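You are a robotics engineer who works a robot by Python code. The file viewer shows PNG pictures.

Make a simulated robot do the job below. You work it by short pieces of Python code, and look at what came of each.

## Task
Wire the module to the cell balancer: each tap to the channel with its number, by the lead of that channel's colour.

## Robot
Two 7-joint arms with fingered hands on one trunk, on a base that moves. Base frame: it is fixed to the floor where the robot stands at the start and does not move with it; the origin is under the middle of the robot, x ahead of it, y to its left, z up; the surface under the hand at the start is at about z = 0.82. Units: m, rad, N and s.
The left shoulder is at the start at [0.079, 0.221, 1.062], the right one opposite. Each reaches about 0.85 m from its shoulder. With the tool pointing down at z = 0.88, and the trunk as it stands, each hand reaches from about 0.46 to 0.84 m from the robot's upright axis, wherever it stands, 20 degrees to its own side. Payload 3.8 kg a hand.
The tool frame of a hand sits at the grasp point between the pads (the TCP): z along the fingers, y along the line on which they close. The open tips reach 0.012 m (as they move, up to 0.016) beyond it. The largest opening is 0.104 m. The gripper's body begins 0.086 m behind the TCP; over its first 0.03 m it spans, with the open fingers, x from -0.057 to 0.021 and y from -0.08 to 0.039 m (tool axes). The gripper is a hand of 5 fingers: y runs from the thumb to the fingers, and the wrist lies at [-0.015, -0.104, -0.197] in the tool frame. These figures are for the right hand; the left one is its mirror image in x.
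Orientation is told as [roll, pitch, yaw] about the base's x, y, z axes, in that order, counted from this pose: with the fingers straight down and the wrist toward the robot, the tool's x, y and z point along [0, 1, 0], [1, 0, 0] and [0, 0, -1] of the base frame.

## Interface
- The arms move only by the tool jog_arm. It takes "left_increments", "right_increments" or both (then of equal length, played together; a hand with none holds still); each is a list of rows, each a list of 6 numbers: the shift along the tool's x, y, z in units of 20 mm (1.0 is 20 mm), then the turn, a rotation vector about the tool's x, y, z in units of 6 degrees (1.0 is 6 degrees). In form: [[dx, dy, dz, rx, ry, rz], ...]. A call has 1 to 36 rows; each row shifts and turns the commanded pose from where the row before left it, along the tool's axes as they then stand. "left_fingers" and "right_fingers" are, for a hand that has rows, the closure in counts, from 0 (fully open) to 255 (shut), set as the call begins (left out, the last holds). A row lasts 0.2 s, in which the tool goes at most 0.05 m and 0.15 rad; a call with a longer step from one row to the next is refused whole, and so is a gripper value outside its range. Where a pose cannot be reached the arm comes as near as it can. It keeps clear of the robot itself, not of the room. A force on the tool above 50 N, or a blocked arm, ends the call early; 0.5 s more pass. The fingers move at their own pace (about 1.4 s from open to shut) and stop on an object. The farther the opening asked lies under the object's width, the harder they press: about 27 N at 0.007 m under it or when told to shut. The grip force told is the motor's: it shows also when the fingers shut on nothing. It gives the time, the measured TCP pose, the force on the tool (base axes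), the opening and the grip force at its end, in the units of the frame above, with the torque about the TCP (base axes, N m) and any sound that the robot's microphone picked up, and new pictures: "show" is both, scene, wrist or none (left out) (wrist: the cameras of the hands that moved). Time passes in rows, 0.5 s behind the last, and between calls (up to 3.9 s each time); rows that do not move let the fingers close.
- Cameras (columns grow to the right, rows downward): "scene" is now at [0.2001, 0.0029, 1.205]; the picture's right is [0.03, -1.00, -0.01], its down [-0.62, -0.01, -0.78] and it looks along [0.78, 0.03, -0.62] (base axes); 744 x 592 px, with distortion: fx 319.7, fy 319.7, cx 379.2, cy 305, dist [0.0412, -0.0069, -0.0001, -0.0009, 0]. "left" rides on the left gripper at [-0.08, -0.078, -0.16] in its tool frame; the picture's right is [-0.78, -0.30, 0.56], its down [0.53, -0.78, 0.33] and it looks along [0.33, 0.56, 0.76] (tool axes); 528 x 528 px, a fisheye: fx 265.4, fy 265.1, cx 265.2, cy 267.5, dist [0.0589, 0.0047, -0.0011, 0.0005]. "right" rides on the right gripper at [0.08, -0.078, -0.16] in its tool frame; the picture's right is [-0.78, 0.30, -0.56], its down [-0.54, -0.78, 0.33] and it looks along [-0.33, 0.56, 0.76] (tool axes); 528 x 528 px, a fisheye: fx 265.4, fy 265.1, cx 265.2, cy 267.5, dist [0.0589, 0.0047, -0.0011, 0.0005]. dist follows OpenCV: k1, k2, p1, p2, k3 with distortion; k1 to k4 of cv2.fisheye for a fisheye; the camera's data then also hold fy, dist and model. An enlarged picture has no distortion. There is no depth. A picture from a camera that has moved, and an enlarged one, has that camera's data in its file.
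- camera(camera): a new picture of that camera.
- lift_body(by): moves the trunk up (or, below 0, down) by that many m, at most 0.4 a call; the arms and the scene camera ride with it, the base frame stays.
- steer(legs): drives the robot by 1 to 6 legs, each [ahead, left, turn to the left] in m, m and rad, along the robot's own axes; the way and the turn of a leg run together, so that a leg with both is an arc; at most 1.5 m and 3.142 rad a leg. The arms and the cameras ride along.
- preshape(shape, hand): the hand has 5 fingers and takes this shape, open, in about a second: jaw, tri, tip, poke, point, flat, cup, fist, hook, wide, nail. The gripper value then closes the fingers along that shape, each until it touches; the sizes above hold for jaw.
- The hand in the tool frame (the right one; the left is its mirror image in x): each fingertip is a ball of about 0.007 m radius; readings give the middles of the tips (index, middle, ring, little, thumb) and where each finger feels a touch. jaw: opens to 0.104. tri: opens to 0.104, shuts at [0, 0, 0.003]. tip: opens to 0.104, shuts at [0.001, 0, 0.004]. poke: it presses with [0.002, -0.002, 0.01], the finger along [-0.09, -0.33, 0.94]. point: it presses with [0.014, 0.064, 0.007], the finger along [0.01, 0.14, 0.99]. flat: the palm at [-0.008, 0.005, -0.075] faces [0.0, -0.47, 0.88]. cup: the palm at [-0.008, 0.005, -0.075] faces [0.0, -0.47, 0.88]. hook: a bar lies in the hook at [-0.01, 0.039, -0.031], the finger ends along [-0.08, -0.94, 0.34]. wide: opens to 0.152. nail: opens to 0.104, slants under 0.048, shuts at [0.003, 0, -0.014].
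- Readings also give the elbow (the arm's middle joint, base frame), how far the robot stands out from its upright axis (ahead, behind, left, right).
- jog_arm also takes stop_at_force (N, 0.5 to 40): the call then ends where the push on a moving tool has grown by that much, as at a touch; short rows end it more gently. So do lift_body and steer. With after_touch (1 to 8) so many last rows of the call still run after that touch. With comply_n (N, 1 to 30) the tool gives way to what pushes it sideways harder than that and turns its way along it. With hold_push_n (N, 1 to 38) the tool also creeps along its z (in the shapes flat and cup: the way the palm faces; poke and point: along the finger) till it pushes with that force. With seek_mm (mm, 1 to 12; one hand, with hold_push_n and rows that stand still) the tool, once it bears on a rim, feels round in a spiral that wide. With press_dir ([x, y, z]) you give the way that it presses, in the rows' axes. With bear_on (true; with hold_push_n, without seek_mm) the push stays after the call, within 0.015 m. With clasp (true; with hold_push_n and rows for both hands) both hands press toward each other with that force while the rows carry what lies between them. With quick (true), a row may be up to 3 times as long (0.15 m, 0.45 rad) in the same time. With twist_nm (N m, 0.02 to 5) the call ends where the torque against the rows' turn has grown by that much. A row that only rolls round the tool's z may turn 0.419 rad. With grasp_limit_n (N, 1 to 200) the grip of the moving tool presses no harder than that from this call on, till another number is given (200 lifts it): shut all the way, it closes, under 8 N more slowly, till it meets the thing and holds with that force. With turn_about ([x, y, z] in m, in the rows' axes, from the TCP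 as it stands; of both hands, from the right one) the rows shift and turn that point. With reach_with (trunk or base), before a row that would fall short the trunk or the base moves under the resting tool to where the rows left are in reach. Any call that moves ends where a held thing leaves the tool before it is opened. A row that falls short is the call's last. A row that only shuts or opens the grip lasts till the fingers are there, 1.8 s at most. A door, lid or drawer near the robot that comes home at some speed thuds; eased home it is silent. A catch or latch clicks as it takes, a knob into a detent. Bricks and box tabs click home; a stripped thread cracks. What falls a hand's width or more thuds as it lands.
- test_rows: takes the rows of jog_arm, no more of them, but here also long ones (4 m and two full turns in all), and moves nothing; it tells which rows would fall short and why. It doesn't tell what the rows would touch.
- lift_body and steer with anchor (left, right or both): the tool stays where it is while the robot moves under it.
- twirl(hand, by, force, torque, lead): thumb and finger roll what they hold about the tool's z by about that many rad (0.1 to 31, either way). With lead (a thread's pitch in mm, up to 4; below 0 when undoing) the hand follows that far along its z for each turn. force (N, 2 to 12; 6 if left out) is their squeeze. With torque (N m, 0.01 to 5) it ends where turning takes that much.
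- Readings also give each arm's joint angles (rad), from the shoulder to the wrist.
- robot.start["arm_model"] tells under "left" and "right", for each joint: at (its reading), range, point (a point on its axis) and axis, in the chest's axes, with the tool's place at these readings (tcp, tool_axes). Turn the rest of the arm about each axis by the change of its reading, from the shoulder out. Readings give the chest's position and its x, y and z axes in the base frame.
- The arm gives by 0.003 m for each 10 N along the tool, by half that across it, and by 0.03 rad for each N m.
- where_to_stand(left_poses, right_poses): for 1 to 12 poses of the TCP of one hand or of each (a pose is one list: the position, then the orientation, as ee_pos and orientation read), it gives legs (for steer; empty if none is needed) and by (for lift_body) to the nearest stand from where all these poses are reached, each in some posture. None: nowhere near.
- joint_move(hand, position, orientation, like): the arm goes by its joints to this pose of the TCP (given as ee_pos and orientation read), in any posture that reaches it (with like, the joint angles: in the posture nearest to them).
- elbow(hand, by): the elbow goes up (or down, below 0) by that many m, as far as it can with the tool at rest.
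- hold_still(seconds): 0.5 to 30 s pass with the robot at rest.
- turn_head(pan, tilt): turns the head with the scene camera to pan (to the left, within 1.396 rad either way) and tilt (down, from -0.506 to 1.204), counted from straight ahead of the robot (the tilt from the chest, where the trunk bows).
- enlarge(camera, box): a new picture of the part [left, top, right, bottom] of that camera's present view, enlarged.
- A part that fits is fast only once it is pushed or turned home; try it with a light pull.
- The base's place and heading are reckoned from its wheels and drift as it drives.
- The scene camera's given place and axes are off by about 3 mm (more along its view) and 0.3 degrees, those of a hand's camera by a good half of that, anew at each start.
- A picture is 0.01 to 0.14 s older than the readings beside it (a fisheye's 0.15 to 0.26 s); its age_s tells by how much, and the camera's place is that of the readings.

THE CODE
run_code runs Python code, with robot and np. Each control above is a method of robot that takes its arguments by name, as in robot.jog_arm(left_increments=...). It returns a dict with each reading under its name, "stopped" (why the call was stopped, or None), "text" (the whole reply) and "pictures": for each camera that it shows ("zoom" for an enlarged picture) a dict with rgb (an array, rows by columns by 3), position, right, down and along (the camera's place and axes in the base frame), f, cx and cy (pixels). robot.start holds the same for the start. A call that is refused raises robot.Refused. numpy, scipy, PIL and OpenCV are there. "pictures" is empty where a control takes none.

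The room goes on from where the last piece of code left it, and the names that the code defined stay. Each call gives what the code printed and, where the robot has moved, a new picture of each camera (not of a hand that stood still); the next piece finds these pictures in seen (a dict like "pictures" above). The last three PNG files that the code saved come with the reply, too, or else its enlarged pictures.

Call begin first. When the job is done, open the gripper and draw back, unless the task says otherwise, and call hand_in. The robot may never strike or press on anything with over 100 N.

Request:
begin()

```text
The code runs in /workdir/runs/start0.
clock: 0.0
left_ee_pos: [0.5374, 0.0739, 1.1092]
left_orientation: [-0.001, 0.001, 0.001]
left_wrist_force: [-0.6, 0.2, 0.0]
left_torque: [-0.01, 0.03, 0.01]
left_opening: 0.1037
left_grip_force: 0.0
left_shape: jaw
left_fingertips: [[-0.006, 0.0572, 0.0026], [0.0111, 0.0592, 0.0034], [0.028, 0.0606, -0.0003], [0.0423, 0.0569, -0.0191], [-0.0004, -0.0594, 0.0021]]
left_joint angles: [1.843, 0.435, -0.857, 1.724, 1.03, -2.011, 0.962]
left_elbow: [0.3533, 0.3247, 1.087]
right_ee_pos: [0.4564, -0.3847, 1.1142]
right_orientation: [0.001, -0.001, -0.001]
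right_wrist_force: [-0.3, 0.2, -0.6]
right_torque: [0.02, -0.01, 0.01]
right_opening: 0.1037
right_grip_force: 0.1
right_shape: jaw
right_fingertips: [[0.006, 0.0576, 0.0034], [-0.0108, 0.0586, 0.0034], [-0.0273, 0.0593, 0.0002], [-0.0425, 0.0571, -0.0189], [0.0004, -0.0588, 0.0021]]
right_joint angles: [0.494, 1.813, 0.372, 1.899, 1.772, -1.466, 0.41]
right_elbow: [0.0859, -0.5025, 1.1464]
trunk travel left (down, up): [-0.15, 0.306]
robot x, y, heading: [0.0043, 0.001, -0.005]
stands out: [0.613, 0.316, 0.4, 0.573]
chest position: [0.042, -0.0009, 1.0711]
chest axes: [[0.97, 0.0, -0.243], [0.0, 1.0, 0.0001], [0.243, -0.0001, 0.97]]
head pan, tilt: [0.033, 0.429]
at 0 s; pictures: scene, right, left
```

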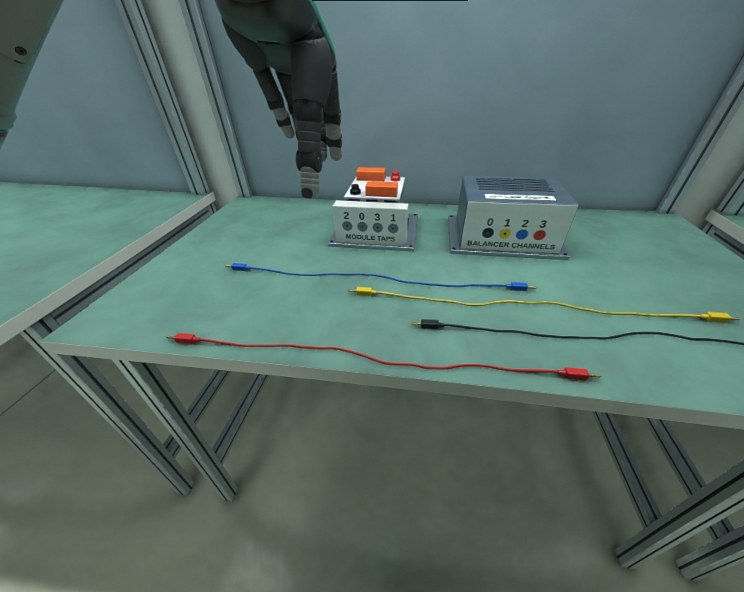

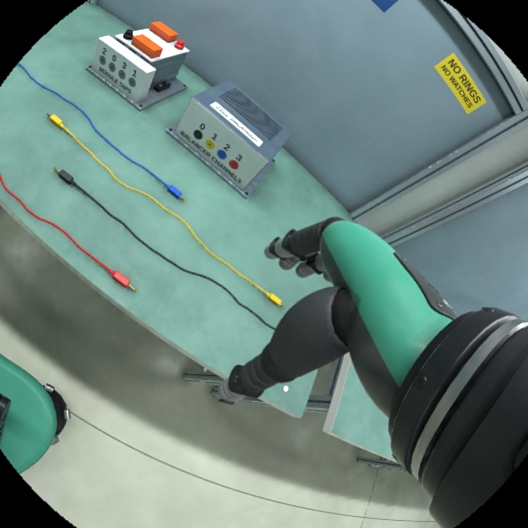

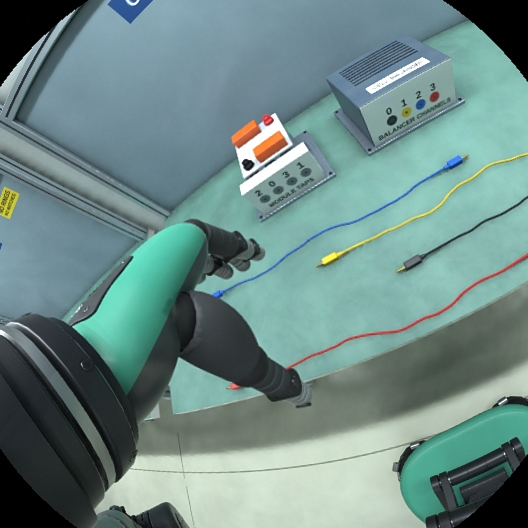

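```python
import json
from PIL import Image
print(robot.start.keys())
print(robot.start['arm_model'])
for k,v in robot.start['pictures'].items(): print(k,{a:b for a,b in v.items() if a!='rgb'})
r=robot.enlarge(camera='scene',box=[440,160,590,270]); Z1=r['pictures']['zoom']; print({a:b for a,b in Z1.items() if a!='rgb'},Z1['rgb'].shape)
r=robot.enlarge(camera='scene',box=[315,155,435,260]); Z2=r['pictures']['zoom']
r=robot.enlarge(camera='left',box=[340,40,460,150]); Z3=r['pictures']['zoom']
```

```text
dict_keys(['stopped', 'text', 'clock', 'left_ee_pos', 'left_orientation', 'left_wrist_force', 'left_torque', 'left_opening', 'left_grip_force', 'left_shape', 'left_fingertips', 'left_joint angles', 'left_elbow', 'right_ee_pos', 'right_orientation', 'right_wrist_force', 'right_torque', 'right_opening', 'right_grip_force', 'right_shape', 'right_fingertips', 'right_joint angles', 'right_elbow', 'trunk travel left (down, up)', 'robot x, y, heading', 'stands out', 'chest position', 'chest axes', 'head pan, tilt', 'pictures', 'arm_model'])
{'left': {'at': [1.84254, 0.43389, -0.85748, 1.72508, 1.02905, -2.0101, 0.96203], 'range': [[-1.15192, 2.96706], [-0.40143, 2.56563], [-2.56563, 2.56563], [0.03491, 2.51327], [-2.86234, 2.86234], [-2.00713, 2.00713], [-3.00197, 3.00197]], 'point': [[0.0396, 0.1522, 0.0002], [0.0396, 0.2212, 0.0002], [0.1162, 0.258, 0.0215], [0.2987, 0.3237, 0.0925], [0.3243, 0.2549, 0.1732], [0.3231, 0.0893, 0.3226], [0.3659, 0.0893, 0.288]], 'axis': [[0.0, -1.0, 0.0001], [-0.2686, 0.0001, 0.9632], [-0.874, -0.4205, -0.2437], [0.4682, -0.5938, -0.6544], [0.0054, 0.7424, -0.6699], [-0.5156, -0.5719, -0.638], [-0.7777, 0.0, 0.6286]], 'slides': [False, False, False, False, False, False, False], 'tcp': [0.4723, 0.0743, 0.1566], 'tool_axes': [[-0.0001, 1.0, -0.0001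], [0.9701, 0.0001, 0.2428], [0.2428, 0.0, -0.9701]]}, 'right': {'at': [0.49428, 1.81427, 0.37176, 1.89874, 1.77203, -1.4666, 0.40963], 'range': [[-1.15192, 2.96706], [-0.40143, 2.56563], [-2.56563, 2.56563], [0.03491, 2.51327], [-2.86234, 2.86234], [-2.00713, 2.00713], [-3.00197, 3.00197]], 'point': [[0.0396, -0.152, 0.0002], [0.0396, -0.221, 0.0002], [0.0296, -0.306, 0.0188], [0.0255, -0.5018, 0.0844], [0.0973, -0.4867, 0.1652], [0.2433, -0.3985, 0.3088], [0.2861, -0.3985, 0.2742]], 'axis': [[0.0, -1.0, 0.0001], [-0.8801, 0.0, -0.4747], [-0.1144, -0.9705, 0.2122], [-0.7489, 0.2246, 0.6234], [0.6548, 0.3955, 0.6441], [0.2495, -0.9175, 0.3098], [0.7777, -0.0008, -0.6287]], 'slides': [False, False, False, False, False, False, False], 'tcp': [0.3925, -0.3836, 0.1428], 'tool_axes': [[0.001, 1.0, 0.0], [0.9701, -0.001, 0.2428], [0.2428, -0.0002, -0.9701]]}}
scene {'position': array([0.2001, 0.0029, 1.205 ]), 'right': array([ 0.0318, -0.9995, -0.008 ]), 'down': array([-0.6249, -0.0136, -0.7806]), 'along': array([ 0.7801,  0.0298, -0.625 ]), 'f': 319.7, 'cx': 379.2, 'cy': 305.0, 'fy': 319.7, 'dist': array([ 0.0412, -0.0069, -0.0001, -0.0009,  0.    ]), 'model': 'radial', 'age_s': 0.033}
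right {'position': array([ 0.3788, -0.3053,  1.2752]), 'right': array([ 0.2948, -0.7758,  0.5579]), 'down': array([-0.7778, -0.534 , -0.3315]), 'along': array([ 0.555 , -0.3362, -0.7608]), 'f': 265.4, 'cx': 265.2, 'cy': 267.5, 'fy': 265.1, 'dist': array([ 0.0589,  0.0047, -0.0011,  0.0005]), 'model': 'fisheye', 'age_s': 0.216}
left {'position': array([ 0.459, -0.007,  1.268]), 'right': array([-0.2974, -0.7755, -0.5569]), 'down': array([-0.7767,  0.5357, -0.3311]), 'along': array([ 0.5551,  0.3341, -0.7617]), 'f': 265.4, 'cx': 265.2, 'cy': 267.5, 'fy': 265.1, 'dist': array([ 0.0589,  0.0047, -0.0011,  0.0005]), 'model': 'fisheye', 'age_s': 0.197}
{'position': array([0.2001, 0.0029, 1.205 ]), 'right': array([ 0.0318, -0.9995, -0.008 ]), 'down': array([-0.6249, -0.0136, -0.7806]), 'along': array([ 0.7801,  0.0298, -0.625 ]), 'f': 1613.2, 'cx': -304.4, 'cy': 744.3, 'age_s': 0.033} (590, 744, 3)
at 0 s; pictures: 002_zoom.png, 003_zoom.png, 004_zoom.png
```

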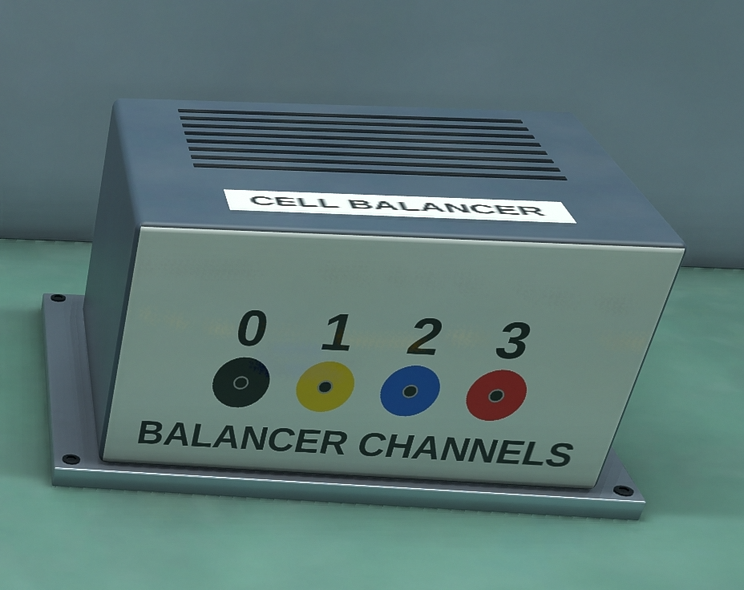

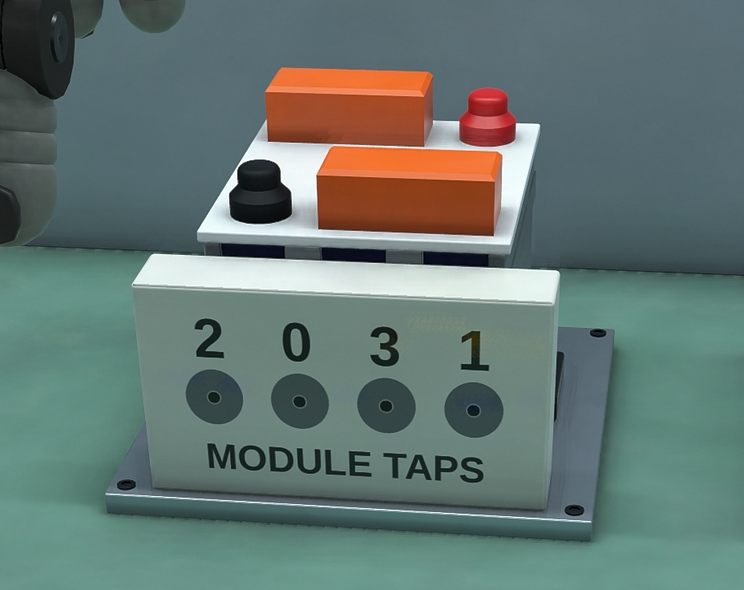

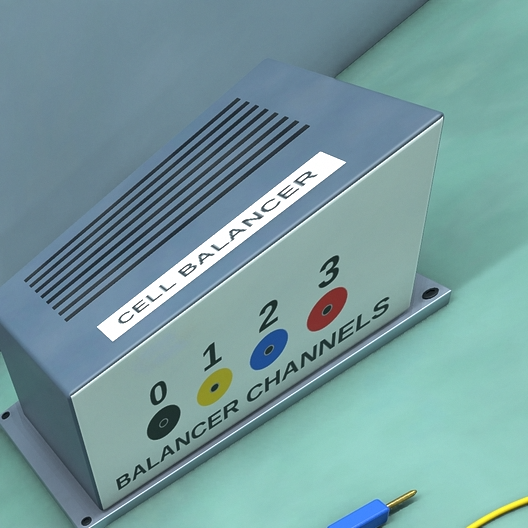

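```python
r=robot.enlarge(camera='scene',box=[545,350,615,400]); Z4=r['pictures']['zoom']
r=robot.enlarge(camera='right',box=[330,0,500,130]); 
r=robot.enlarge(camera='right',box=[90,250,160,310]); 
```

```text
at 0 s; pictures: 005_zoom.png, 006_zoom.png, 007_zoom.png
```

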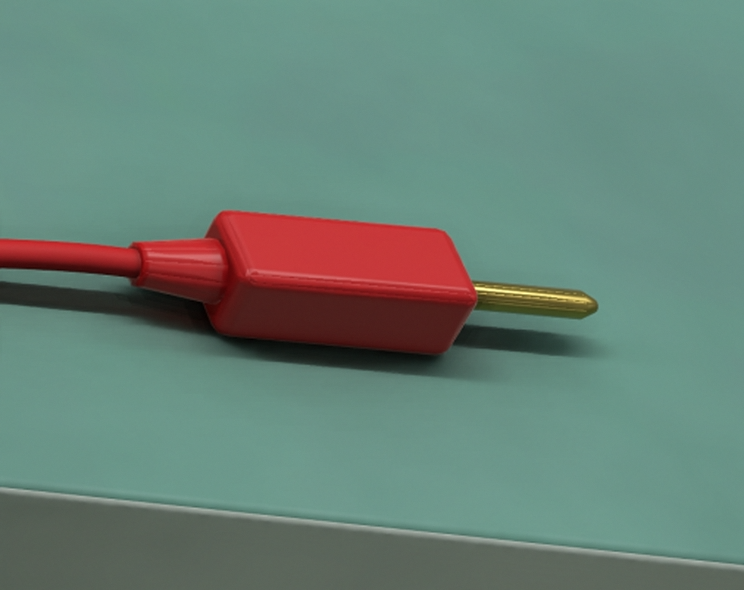

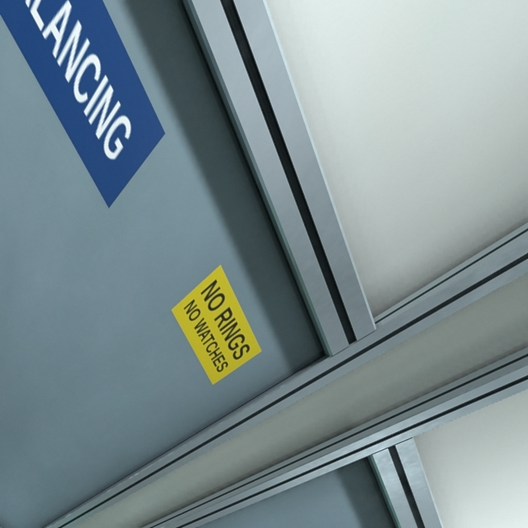

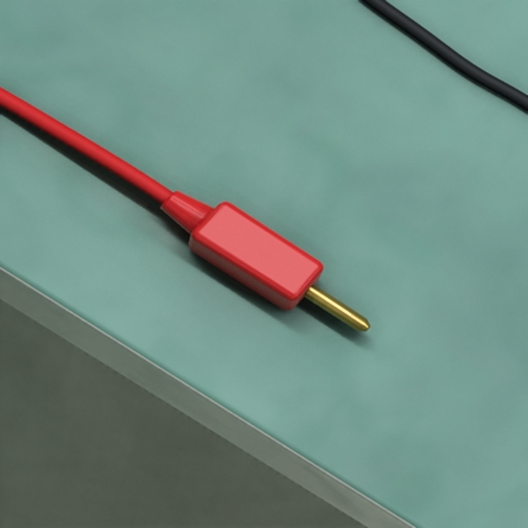

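```python
r=robot.turn_head(pan=0.0,tilt=-0.25); Image.fromarray(r['pictures']['scene']['rgb']).save('a.png')
r=robot.turn_head(pan=-0.45,tilt=0.45); Image.fromarray(r['pictures']['scene']['rgb']).save('b.png'); print(r['text'])
```

```text
clock: 2.9
left_ee_pos: [0.5374, 0.0739, 1.1092]
left_orientation: [-0.001, 0.001, 0.001]
left_wrist_force: [0.3, -0.7, -0.2]
left_torque: [-0.02, -0.04, 0.02]
left_opening: 0.1037
left_grip_force: 0.1
left_shape: jaw
left_fingertips: [[-0.006, 0.0572, 0.0026], [0.0111, 0.0592, 0.0034], [0.028, 0.0606, -0.0003], [0.0423, 0.0569, -0.0191], [-0.0004, -0.0594, 0.0021]]
left_joint angles: [1.843, 0.435, -0.857, 1.724, 1.03, -2.011, 0.962]
left_elbow: [0.3533, 0.3247, 1.087]
right_ee_pos: [0.4563, -0.3847, 1.1143]
right_orientation: [0.001, -0.001, -0.001]
right_wrist_force: [0.5, -0.2, -0.2]
right_torque: [0.01, 0.01, -0.01]
right_opening: 0.1037
right_grip_force: 0.0
right_shape: jaw
right_fingertips: [[0.006, 0.0576, 0.0034], [-0.0108, 0.0586, 0.0034], [-0.0273, 0.0593, 0.0002], [-0.0425, 0.0571, -0.0189], [0.0004, -0.0588, 0.0021]]
right_joint angles: [0.494, 1.813, 0.372, 1.899, 1.772, -1.466, 0.41]
right_elbow: [0.0859, -0.5025, 1.1464]
trunk travel left (down, up): [-0.15, 0.306]
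robot x, y, heading: [0.0043, 0.001, -0.005]
stands out: [0.613, 0.316, 0.4, 0.573]
chest position: [0.042, -0.0009, 1.0712]
chest axes: [[0.97, 0.0, -0.243], [0.0, 1.0, 0.0001], [0.243, -0.0001, 0.97]]
head pan, tilt: [-0.452, 0.45]
at 3 s; pictures: scene, a.png, b.png
```

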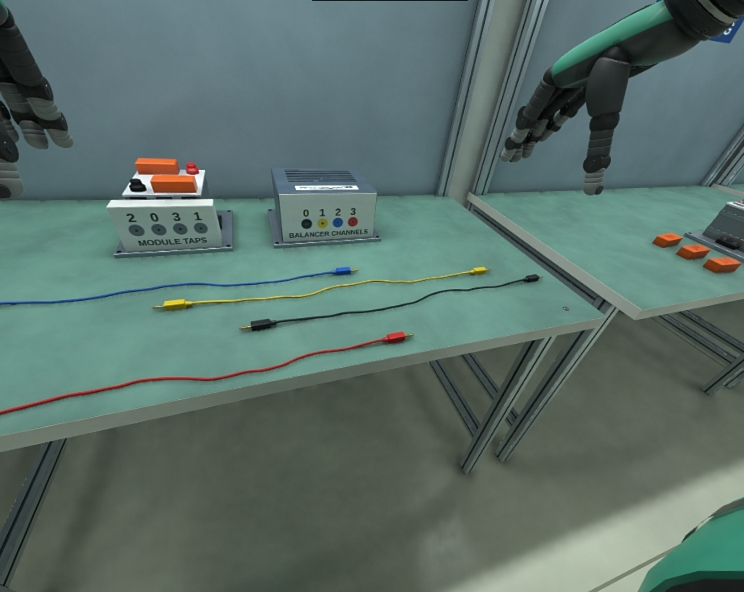

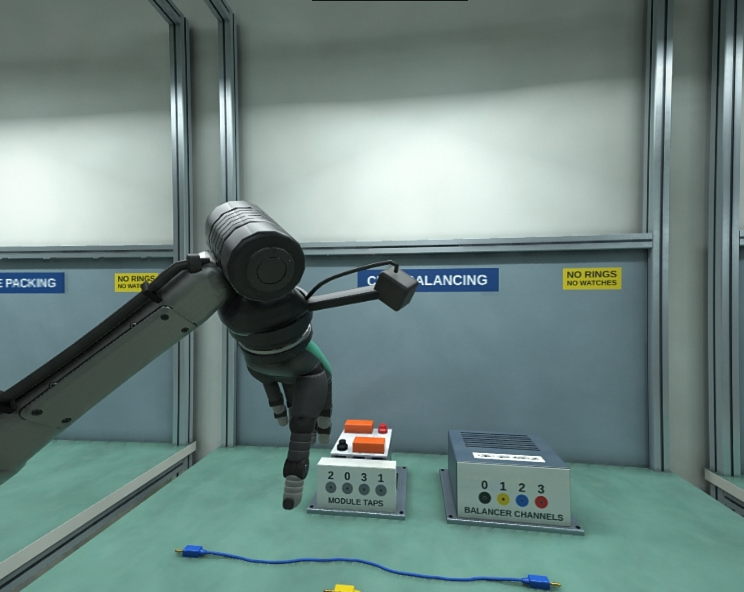

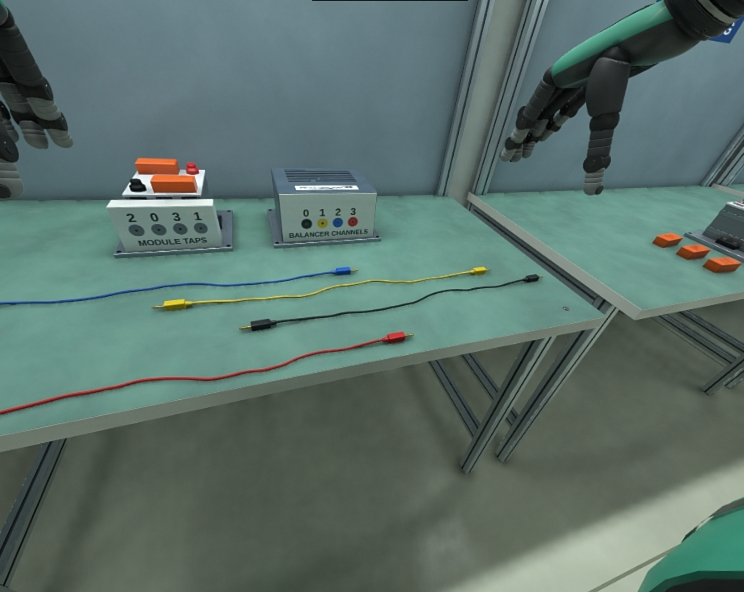

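```python
lib = r'''
import numpy as np, cv2
from PIL import Image, ImageDraw
from scipy.spatial.transform import Rotation as Rot
np.set_printoptions(precision=4,suppress=True,linewidth=150)
A=lambda *a: np.array(a,float)
R0=np.array([[0,1,0],[1,0,0],[0,0,-1]],float).T
def o2R(o): return Rot.from_euler('xyz',o).as_matrix()@R0
def R2o(R): return Rot.from_matrix(R@R0.T).as_euler('xyz')
def unit(v): v=np.array(v,float); return v/np.linalg.norm(v)
def camR(p):
    M=np.array([p['right'],p['down'],p['along']],float).T
    U,_,V=np.linalg.svd(M); return U@V
def Kof(p): return np.array([[p['f'],0,p['cx']],[0,p.get('fy',p['f']),p['cy']],[0,0,1.]])
def ray(p,u,v):
    K=Kof(p); pt=np.array([[[u,v]]],float); m=p.get('model')
    if m=='fisheye': x,y=cv2.fisheye.undistortPoints(pt,K,np.array(p['dist'],float))[0,0]
    elif m=='radial': x,y=cv2.undistortPoints(pt,K,np.array(p['dist'],float))[0,0]
    else: x,y=(u-K[0,2])/K[0,0],(v-K[1,2])/K[1,1]
    return np.array(p['position'],float),unit(camR(p)@A(x,y,1))
def proj(p,P):
    P=np.atleast_2d(np.array(P,float)); Q=(P-p['position'])@camR(p); K=Kof(p); m=p.get('model')
    if m=='fisheye':
        r=np.hypot(Q[:,0],Q[:,1]); th=np.arctan2(r,Q[:,2]); k=p['dist']
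        td=th*(1+k[0]*th**2+k[1]*th**4+k[2]*th**6+k[3]*th**8)
        uv=np.c_[K[0,0]*td*Q[:,0]/r+K[0,2],K[1,1]*td*Q[:,1]/r+K[1,2]]
    elif m=='radial': uv=cv2.projectPoints(Q,np.zeros(3),np.zeros(3),K,np.array(p['dist'],float))[0][:,0]
    else: uv=np.c_[K[0,0]*Q[:,0]/Q[:,2]+K[0,2],K[1,1]*Q[:,1]/Q[:,2]+K[1,2]]
    return uv[0] if len(uv)==1 else uv
def tri(*rays):
    M=np.zeros((3,3)); b=np.zeros(3)
    for o,d in rays:
        Pm=np.eye(3)-np.outer(d,d); M+=Pm; b+=Pm@o
    X=np.linalg.solve(M,b)
    return X,np.array([np.linalg.norm(np.cross(X-o,d)) for o,d in rays])
def onz(p,u,v,z):
    o,d=ray(p,u,v); return o+d*(z-o[2])/d[2]
def onplane(p,u,v,P0,n):
    o,d=ray(p,u,v); return o+d*((P0-o)@n)/(d@n)
def save(p,name): Image.fromarray(p['rgb'] if isinstance(p,dict) else p).save(name)
'''
open('lib.py','w').write(lib); exec(lib)
def zoom(cam,box): 
    return robot.enlarge(camera=cam,box=[int(round(b)) for b in box])['pictures']['zoom']
S0=robot.start['pictures']
ZR1=zoom('right',[175,115,255,195]); ZR2=zoom('right',[85,35,155,105]); ZL2=zoom('left',[243,150,323,230])
```

```text
at 3 s; pictures: 011_zoom.png, 012_zoom.png, 013_zoom.png
```

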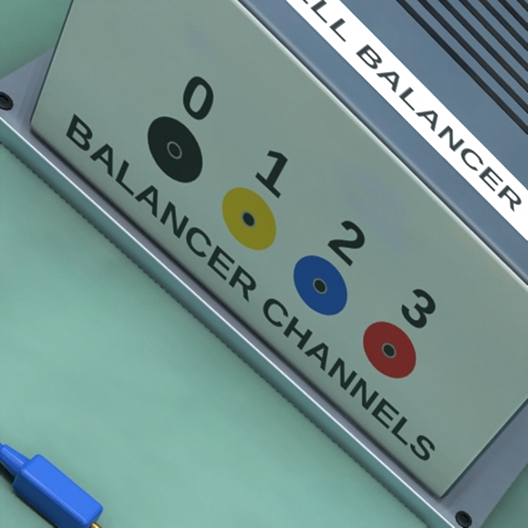

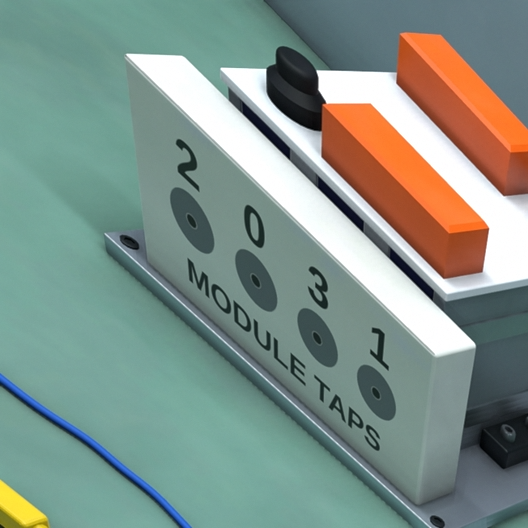

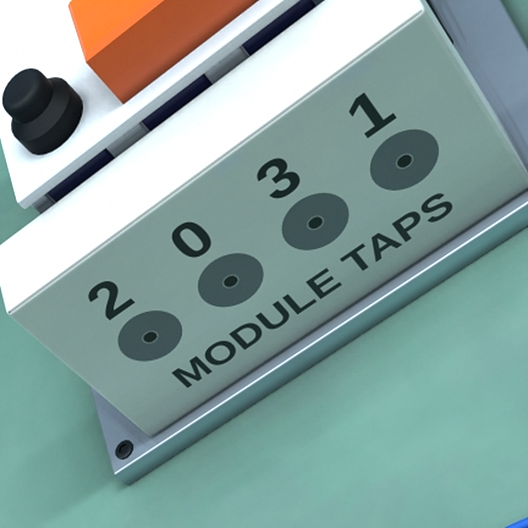

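```python
bs=[(240.5,382.5),(325,387),(410,391.5),(496.5,396)]
bl=[(163.5,423.5),(214.5,388),(268,350),(327,310)]
br=[(175,149.5),(248.5,218.5),(320,286),(389,349.5)]
ms=[(214,397),(299.5,401.5),(386,406),(473.5,410.5)]
ml=[(150,337),(231,281.5),(315.5,222.5),(404,161)]
mr=[(192.5,220.5),(256,280.5),(317,338),(376,393)]
BS=[];MS=[]
for i in range(4):
    X,e=tri(ray(Z1,*bs[i]),ray(Z3,*bl[i]),ray(ZR1,*br[i])); BS.append(X); print('B',i,X,e)
for i in range(4):
    X,e=tri(ray(Z2,*ms[i]),ray(ZL2,*ml[i]),ray(ZR2,*mr[i])); MS.append(X); print('M',i,X,e)
BS=np.array(BS);MS=np.array(MS)
print(np.diff(BS,axis=0),np.diff(MS,axis=0))
# red right plug: tip
ZRp=zoom('right',[90,250,160,310])
print(tri(ray(Z4,598,305),ray(ZRp,370,327)))
for a,b in [((224,212),(226,202)),((447,230),(324,266)),((476,293),(297,303)),((249,280),(190,240))]:
    print(tri(ray(Z4,*a),ray(ZRp,*b)))
print(tri(ray(Z4,137,262),ray(ZRp,169,199)))
```

```text
B 0 [ 0.8624 -0.2123  0.8814] [0.0022 0.0027 0.0006]
B 1 [ 0.8581 -0.2476  0.8818] [0.0024 0.0027 0.0004]
B 2 [ 0.8549 -0.2831  0.8816] [0.0026 0.0027 0.0003]
B 3 [ 0.85   -0.3182  0.8824] [0.0027 0.0028 0.0002]
M 0 [0.8973 0.1028 0.8801] [0.0016 0.0019 0.0012]
M 1 [0.893  0.0672 0.8803] [0.0016 0.0019 0.0012]
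M 2 [0.889  0.0317 0.8805] [0.0016 0.0018 0.0011]
M 3 [ 0.8855 -0.0037  0.8804] [0.0017 0.002  0.0011]
[[-0.0043 -0.0353  0.0004]
 [-0.0032 -0.0355 -0.0002]
 [-0.0049 -0.0351  0.0008]] [[-0.0043 -0.0356  0.0002]
 [-0.0039 -0.0355  0.0002]
 [-0.0036 -0.0354 -0.    ]]
(array([ 0.5111, -0.3007,  0.8331]), array([0.0022, 0.0022]))
(array([ 0.5212, -0.2549,  0.838 ]), array([0.0016, 0.0016]))
(array([ 0.5184, -0.2828,  0.8385]), array([0.0017, 0.0017]))
(array([ 0.5075, -0.2824,  0.8378]), array([0.0009, 0.0009]))
(array([ 0.5089, -0.2536,  0.8379]), array([0.001, 0.001]))
(array([ 0.5167, -0.2435,  0.8326]), array([0.0016, 0.0016]))
at 3 s; pictures: 014_zoom.png
```

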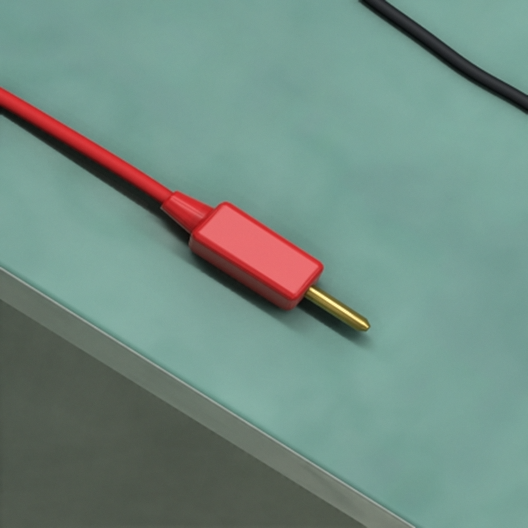

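```python
r=robot.turn_head(pan=-0.9,tilt=0.1)
ims=[]
def handzoom(r,hand='right',half=75):
    p=robot.camera(camera='scene')['pictures']['scene']
    u,v=proj(p,np.array(r[hand+'_ee_pos'])+A(0,0,0.04))
    return zoom('scene',[u-half*1.25,v-half,u+half*1.25,v+half])
for sh in ['tip','tri','nail']:
    r=robot.preshape(shape=sh,hand='right'); print(sh,'open',r['right_fingertips'])
    for c in [170,215]:
        r=robot.jog_arm(right_increments=[[0]*6]*2,right_fingers=c); print(c,r['right_opening'],r['right_fingertips'])
    z=handzoom(r); w=robot.camera(camera='right')['pictures']['right']
    im=np.zeros((595,744+528,3),np.uint8); im[:z['rgb'].shape[0],:z['rgb'].shape[1]]=z['rgb'][:595]; im[:528,744:]=w['rgb']
    save(im,f'sh_{sh}.png')
```

```text
tip open [[0.0012, 0.0582, 0.0035], [-0.0094, -0.0026, -0.0431], [-0.0249, -0.0085, -0.0503], [-0.0366, -0.0091, -0.0565], [0.0004, -0.0588, 0.0021]]
170 0.0317 [[0.0007, 0.0247, 0.0041], [-0.009, -0.0035, -0.047], [-0.0253, -0.0076, -0.056], [-0.038, -0.008, -0.0623], [0.0, -0.0254, 0.0025]]
215 0.0142 [[0.0014, 0.0124, 0.004], [-0.0092, -0.0046, -0.0481], [-0.0253, -0.0076, -0.056], [-0.038, -0.008, -0.0623], [0.0, -0.0139, 0.0037]]
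tri open [[0.0055, 0.0577, 0.0032], [-0.0091, 0.0546, 0.004], [-0.0253, -0.0076, -0.056], [-0.038, -0.008, -0.0623], [0.0003, -0.0585, 0.0023]]
170 0.0361 [[0.0086, 0.0244, 0.0038], [-0.0091, 0.0243, 0.0029], [-0.0263, -0.0071, -0.0552], [-0.0362, -0.0074, -0.062], [-0.0006, -0.025, 0.0026]]
215 0.0152 [[0.0074, 0.0155, 0.004], [-0.0089, 0.0144, 0.0047], [-0.0263, -0.0071, -0.0552], [-0.0362, -0.0074, -0.062], [0.0, -0.0163, 0.0029]]
nail open [[0.0008, 0.055, 0.003], [-0.0096, -0.0032, -0.045], [-0.0263, -0.0071, -0.0552], [-0.0362, -0.0074, -0.062], [0.0008, -0.0599, 0.0021]]
170 0.0346 [[0.0008, 0.0242, -0.0135], [-0.0095, -0.0048, -0.0464], [-0.0263, -0.0071, -0.0552], [-0.0374, -0.0083, -0.062], [0.0018, -0.0251, -0.0146]]
215 0.0163 [[0.0027, 0.015, -0.0134], [-0.0095, -0.0048, -0.0464], [-0.0263, -0.0071, -0.0552], [-0.0361, -0.0079, -0.0624], [0.0017, -0.0158, -0.0157]]
at 18 s; pictures: scene, right, sh_tip.png, sh_tri.png, sh_nail.png
```

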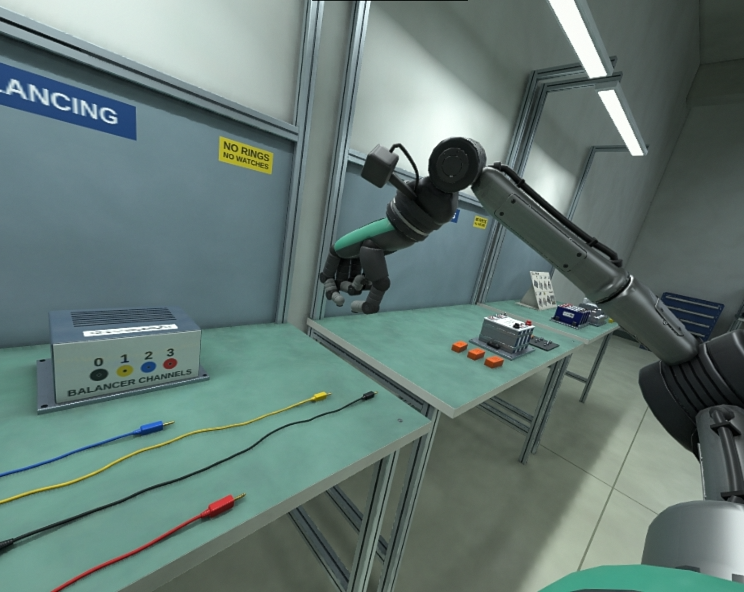

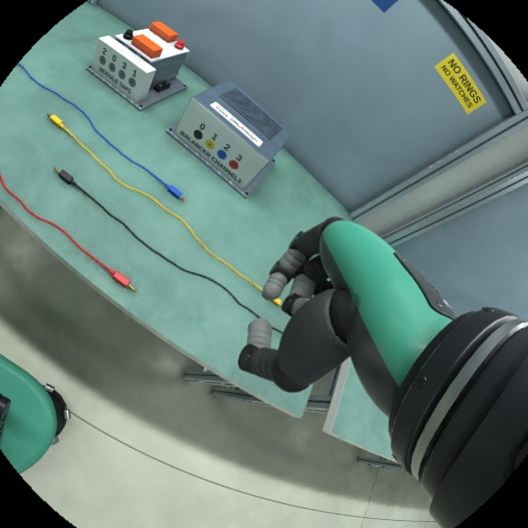

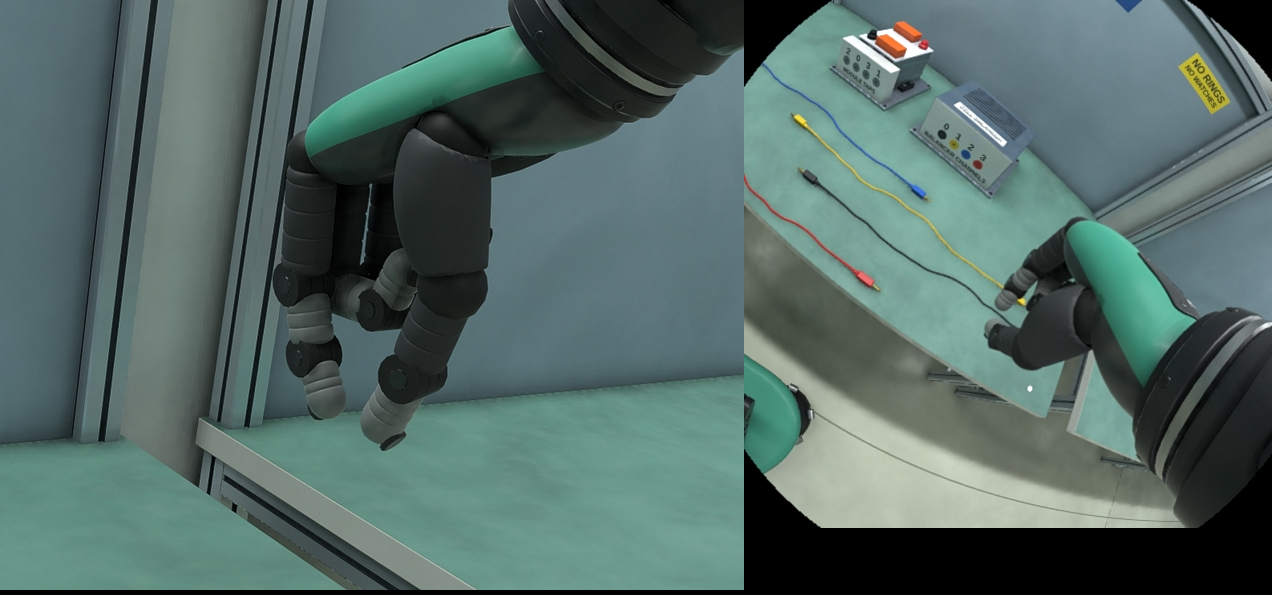

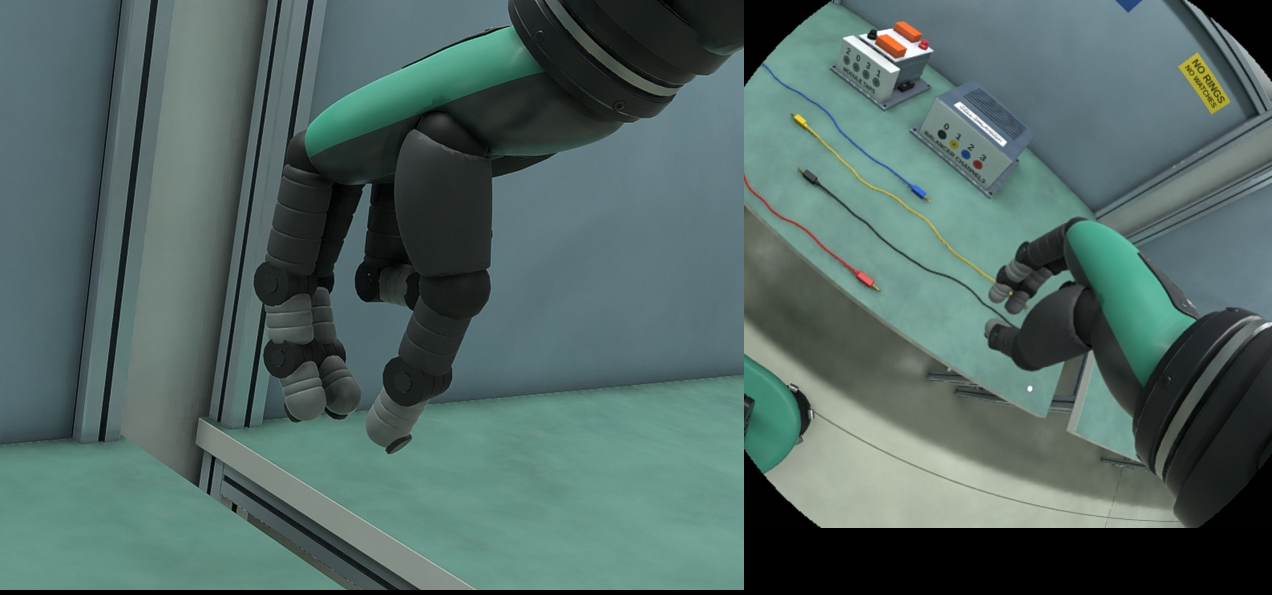

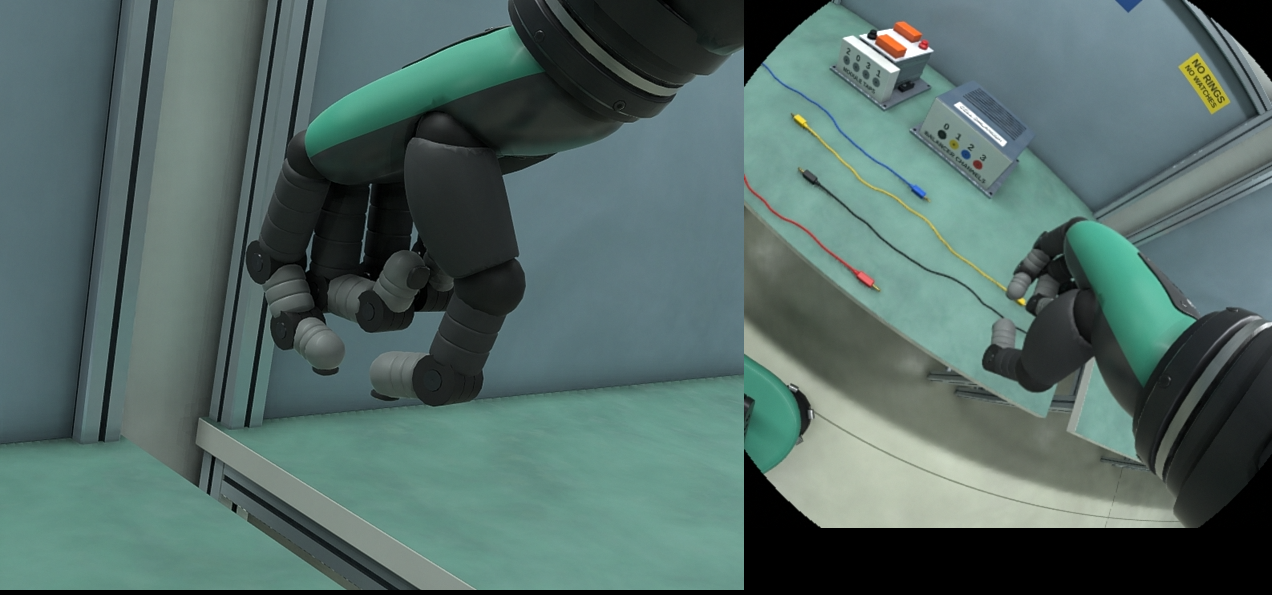

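```python
lib2 = r'''
from scipy.optimize import least_squares
AM=robot.start['arm_model']
def fk(hand,q,pts=False):
    m=AM[hand]; R=np.eye(3); t=np.zeros(3); P=[]
    for i in range(7):
        a=unit(m['axis'][i]); p=np.array(m['point'][i]); P.append(R@p+t)
        Ri=Rot.from_rotvec(a*(q[i]-m['at'][i])).as_matrix()
        t=R@(p-Ri@p)+t; R=R@Ri
    pos=R@np.array(m['tcp'])+t; Rt=R@np.array(m['tool_axes']).T
    return (pos,Rt,np.array(P)) if pts else (pos,Rt)
def chest(r): return np.array(r['chest position']),np.array(r['chest axes']).T
def ik(hand,pos,R,ch,q0,w=0.003):
    c,C=ch; p=C.T@(pos-c); Rc=C.T@R; rg=np.array(AM[hand]['range']); mid=rg.mean(1); half=(rg[:,1]-rg[:,0])/2
    def f(q):
        a,B=fk(hand,q)
        return np.r_[a-p,0.2*Rot.from_matrix(B@Rc.T).as_rotvec(),w*((q-mid)/half)**3]
    s=least_squares(f,np.clip(q0,rg[:,0]+1e-3,rg[:,1]-1e-3),bounds=(rg[:,0],rg[:,1]),max_nfev=60)
    e=np.linalg.norm(f(s.x)[:6]); mg=np.minimum(s.x-rg[:,0],rg[:,1]-s.x)
    return s.x,e,mg.min(),c+C@fk(hand,s.x,True)[2][3]
def gripR(hand,az,tilt):
    # plug axis horizontal at azimuth az; tool z leans toward the pin by tilt
    d=A(np.cos(az),np.sin(az),0); dn=A(0,0,-1)
    z=np.cos(tilt)*dn+np.sin(tilt)*d; f=np.cos(tilt)*d-np.sin(tilt)*dn
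    x=f if hand=='right' else -f
    return np.c_[x,np.cross(z,x),z]
'''
open('lib2.py','w').write(lib2); exec(lib2)
ch=chest(r)
print(ch[0]+ch[1]@fk('right',r['right_joint angles'])[0],r['right_ee_pos'])
az=np.radians(-6.4)
for tilt in [0,25]:
  for x in [0.65,0.75,0.85]:
    for y in [0.1,-0.1,-0.25,-0.4]:
        q,e,mg,el=ik('right',A(x,y,0.884),gripR('right',0,np.radians(tilt)),ch,np.array(r['right_joint angles']))
        print(tilt,x,y,q.round(2),round(e,4),round(mg,2),el.round(2))
```

```text
[ 0.4576 -0.3843  1.114 ] [0.4564, -0.3847, 1.1143]
0 0.65 0.1 [-1.15  2.57  1.45  1.76  1.37 -1.37  2.68] 0.2064 0.0 [ 0.34 -0.36  1.1 ]
0 0.65 -0.1 [-1.15  2.57  1.44  1.57  1.3  -1.71  2.47] 0.0929 0.0 [ 0.34 -0.36  1.1 ]
0 0.65 -0.25 [-1.15  2.57  1.37  1.31  1.23 -1.83  2.21] 0.0237 0.0 [ 0.34 -0.36  1.1 ]
0 0.65 -0.4 [-0.93  2.53  0.89  1.1   1.46 -1.57  1.96] 0.0001 0.04 [ 0.32 -0.37  1.14]
0 0.75 0.1 [-1.15  2.57  1.41  1.63  1.28 -1.21  2.57] 0.2439 0.0 [ 0.34 -0.36  1.1 ]
0 0.75 -0.1 [-1.15  2.57  1.39  1.42  1.23 -1.47  2.35] 0.1392 0.0 [ 0.34 -0.36  1.1 ]
0 0.75 -0.25 [-1.15  2.57  1.35  1.17  1.18 -1.56  2.11] 0.0805 0.0 [ 0.34 -0.36  1.1 ]
0 0.75 -0.4 [-1.15  2.57  1.24  0.85  1.19 -1.47  1.83] 0.0485 0.0 [ 0.34 -0.36  1.1 ]
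0 0.85 0.1 [-1.15  2.57  1.36  1.51  1.22 -1.04  2.49] 0.2912 0.0 [ 0.34 -0.36  1.1 ]
0 0.85 -0.1 [-1.15  2.57  1.34  1.3   1.18 -1.22  2.28] 0.1938 0.0 [ 0.34 -0.36  1.1 ]
0 0.85 -0.25 [-1.15  2.57  1.29  1.08  1.16 -1.27  2.07] 0.1427 0.0 [ 0.34 -0.36  1.1 ]
0 0.85 -0.4 [-1.15  2.57  1.19  0.81  1.19 -1.2   1.85] 0.1171 0.0 [ 0.34 -0.36  1.1 ]
25 0.65 0.1 [-1.15  2.57  1.4   1.87  1.06 -1.32  2.89] 0.1847 0.0 [ 0.34 -0.36  1.1 ]
25 0.65 -0.1 [-1.15  2.57  1.38  1.72  1.05 -1.65  2.77] 0.0622 0.0 [ 0.34 -0.36  1.1 ]
25 0.65 -0.25 [ 1.92  0.68 -1.72  1.58  0.94 -1.77  2.57] 0.0 0.24 [ 0.33 -0.38  1.08]
25 0.65 -0.4 [ 1.67  0.99 -1.39  1.58  0.73 -1.66  2.24] 0.0 0.35 [ 0.26 -0.45  1.04]
25 0.75 0.1 [-1.15  2.57  1.36  1.71  1.   -1.14  2.78] 0.2174 0.0 [ 0.34 -0.36  1.1 ]
25 0.75 -0.1 [-1.15  2.57  1.33  1.52  1.   -1.38  2.64] 0.1027 0.0 [ 0.34 -0.36  1.1 ]
25 0.75 -0.25 [-1.15  2.57  1.28  1.28  1.01 -1.45  2.45] 0.0355 0.0 [ 0.34 -0.36  1.1 ]
25 0.75 -0.4 [ 1.55  0.58 -1.02  0.96  0.41 -1.55  1.94] 0.0 0.46 [ 0.33 -0.36  1.01]
25 0.85 0.1 [-1.15  2.57  1.32  1.57  0.96 -0.97  2.71] 0.2625 0.0 [ 0.34 -0.36  1.1 ]
25 0.85 -0.1 [-1.15  2.57  1.28  1.36  0.97 -1.11  2.55] 0.1555 0.0 [ 0.34 -0.36  1.1 ]
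25 0.85 -0.25 [-1.15  2.57  1.22  1.14  1.01 -1.13  2.38] 0.0975 0.0 [ 0.34 -0.36  1.1 ]
25 0.85 -0.4 [ 1.72  0.2  -0.83  0.19  0.16 -1.09  1.8 ] 0.0394 0.16 [ 0.37 -0.26  1.05]
at 18 s; pictures: none, as the robot has not moved
```

```python
import time
def ikm(hand,pos,R,ch,seeds=None):
    s=1 if hand=='right' else -1
    seeds=seeds or [[1.7,0.8,-1.3,1.5,0.7,-1.6,2.2],[1.2,0.5,-0.5,1.2,0,-1.2,1.5],[1.2,1.0,-0.5,1.5,1.2,-1.5,1.0],[1.2,0.5,-0.5,1.2,-2.5,1.5,-1.0]]
    best=None
    for q0 in seeds:
        o=ik(hand,pos,R,ch,np.array(q0,float))
        k=o[1]*100-min(o[2],0.6)
        if best is None or k<best[0]: best=(k,o)
    return best[1]
t=time.time()
for tilt in [5,25]:
  for x in [0.55,0.65,0.75]:
    for y in [0.0,-0.15,-0.3,-0.45]:
        q,e,mg,el=ikm('right',A(x,y,0.884),gripR('right',0,np.radians(tilt)),ch)
        print(tilt,x,y,q.round(2),round(e,4),round(mg,2),el.round(2))
print(time.time()-t)
```

```text
5 0.55 0.0 [ 2.2  -0.09 -2.04  1.2  -1.36  1.84 -0.43] 0.0001 0.17 [ 0.35 -0.17  1.16]
5 0.55 -0.15 [ 2.29  0.37 -2.11  1.62 -1.49  1.76 -0.47] 0.0 0.25 [ 0.34 -0.3   1.18]
5 0.55 -0.3 [ 2.25  0.83 -2.06  1.77 -1.8   1.81 -0.7 ] 0.0 0.2 [ 0.28 -0.42  1.14]
5 0.55 -0.45 [ 2.06  1.17 -1.82  1.7  -2.09  1.78 -1.08] 0.0 0.23 [ 0.22 -0.48  1.09]
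5 0.65 0.0 [ 1.85 -0.4  -1.57  0.27  1.02 -1.9   2.16] 0.0044 0.0 [ 0.34 -0.08  1.07]
5 0.65 -0.15 [ 2.1   0.18 -2.04  1.06 -1.63  1.77 -0.78] 0.0 0.24 [ 0.36 -0.25  1.13]
5 0.65 -0.3 [ 2.11  0.57 -2.    1.25 -1.82  1.71 -0.93] 0.0 0.29 [ 0.33 -0.36  1.13]
5 0.65 -0.45 [ 2.03  0.82 -1.88  1.16 -2.02  1.62 -1.23] 0.0 0.38 [ 0.3  -0.42  1.1 ]
5 0.75 0.0 [ 1.83 -0.37 -1.44  0.19  0.83 -1.64  2.08] 0.0623 0.03 [ 0.34 -0.09  1.07]
5 0.75 -0.15 [ 1.84 -0.17 -1.52  0.2   0.88 -1.65  1.91] 0.0258 0.16 [ 0.36 -0.14  1.07]
5 0.75 -0.3 [ 1.8   0.06 -1.2   0.2   0.56 -1.59  1.7 ] 0.0103 0.17 [ 0.37 -0.21  1.07]
5 0.75 -0.45 [ 1.76  0.27 -0.78  0.2   0.17 -1.43  1.48] 0.0181 0.16 [ 0.37 -0.28  1.07]
25 0.55 0.0 [ 2.25 -0.03 -2.04  1.5  -1.57  1.75 -0.05] 0.0 0.26 [ 0.35 -0.19  1.17]
25 0.55 -0.15 [ 2.3   0.45 -2.11  1.89 -1.76  1.71 -0.1 ] 0.0 0.3 [ 0.33 -0.33  1.18]
25 0.55 -0.3 [ 2.15  1.   -1.96  2.05 -2.13  1.77 -0.43] 0.0 0.24 [ 0.25 -0.45  1.11]
25 0.55 -0.45 [ 1.77  1.38 -1.53  1.97 -2.34  1.62 -0.85] 0.0 0.39 [ 0.16 -0.5   1.06]
25 0.65 0.0 [ 2.04 -0.13 -1.96  0.99 -1.8   1.75 -0.39] 0.0001 0.26 [ 0.36 -0.16  1.11]
25 0.65 -0.15 [ 2.15  0.34 -2.04  1.45 -1.87  1.66 -0.37] 0.0 0.35 [ 0.35 -0.29  1.14]
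25 0.65 -0.3 [ 2.08  0.77 -1.94  1.61 -2.11  1.62 -0.58] 0.0 0.38 [ 0.3  -0.4   1.11]
25 0.65 -0.45 [ 1.94  1.07 -1.74  1.53 -2.27  1.49 -0.9 ] 0.0 0.52 [ 0.25 -0.46  1.08]
25 0.75 0.0 [ 1.79 -0.4  -1.5   0.21  0.72 -1.55  2.31] 0.0244 0.0 [ 0.34 -0.08  1.06]
25 0.75 -0.15 [ 1.94  0.07 -1.9   0.75 -2.01  1.56 -0.74] 0.0 0.44 [ 0.37 -0.22  1.09]
25 0.75 -0.3 [ 1.96  0.46 -1.89  1.   -2.09  1.46 -0.83] 0.0 0.54 [ 0.35 -0.33  1.09]
25 0.75 -0.45 [ 1.91  0.67 -1.8   0.89 -2.15  1.29 -1.08] 0.0 0.71 [ 0.33 -0.38  1.08]
11.958876848220825
at 18 s; pictures: none, as the robot has not moved
```

```python
r=robot.turn_head(pan=0,tilt=1.1); p=r['pictures']['scene']; 
print({a:b for a,b in p.items() if a!='rgb'})
p0=S0['scene']
zt=0.825
for uv in [(42,342),(400,379),(743,417),(242,197),(676,212)]: print(uv,onz(p0,*uv,zt))
for n,uv in dict(bL=(240,267),bR=(519,286),yL=(364,291),yR=(719,317),kL=(430,324),rL=(185,338),rR=(576,374)).items(): print(n,onz(p0,*uv,0.833))
print(robot.where_to_stand(right_poses=[list(MS[0]-A(0.02,0,0))+list(R2o(gripR('right',az,np.radians(8))))])['text'])
```

```text
{'position': array([ 0.1588, -0.0003,  1.1597]), 'right': array([-0.0026, -1.    ,  0.0006]), 'down': array([-0.9744,  0.0024, -0.2249]), 'along': array([ 0.2249, -0.0011, -0.9744]), 'f': 319.7, 'cx': 379.2, 'cy': 305.0, 'fy': 319.7, 'dist': array([ 0.0412, -0.0069, -0.0001, -0.0009,  0.    ]), 'model': 'radial', 'age_s': 0.021}
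(42, 342) [0.5661 0.5662 0.825 ]
(400, 379) [ 0.5009 -0.0151  0.825 ]
(743, 417) [ 0.4562 -0.4502  0.825 ]
(242, 197) [1.2263 0.4847 0.825 ]
(676, 212) [ 1.1093 -0.7983  0.825 ]
bL [0.7901 0.3279 0.833 ]
bR [ 0.7307 -0.2549  0.833 ]
yL [0.7079 0.052  0.833 ]
yR [ 0.6443 -0.5587  0.833 ]
kL [ 0.6138 -0.0688  0.833 ]
rL [0.571  0.3358 0.833 ]
rR [ 0.5116 -0.2681  0.833 ]
legs: [[0.3, 0.3, 0.0]]
by: 0.0
at 19 s; pictures: scene
```

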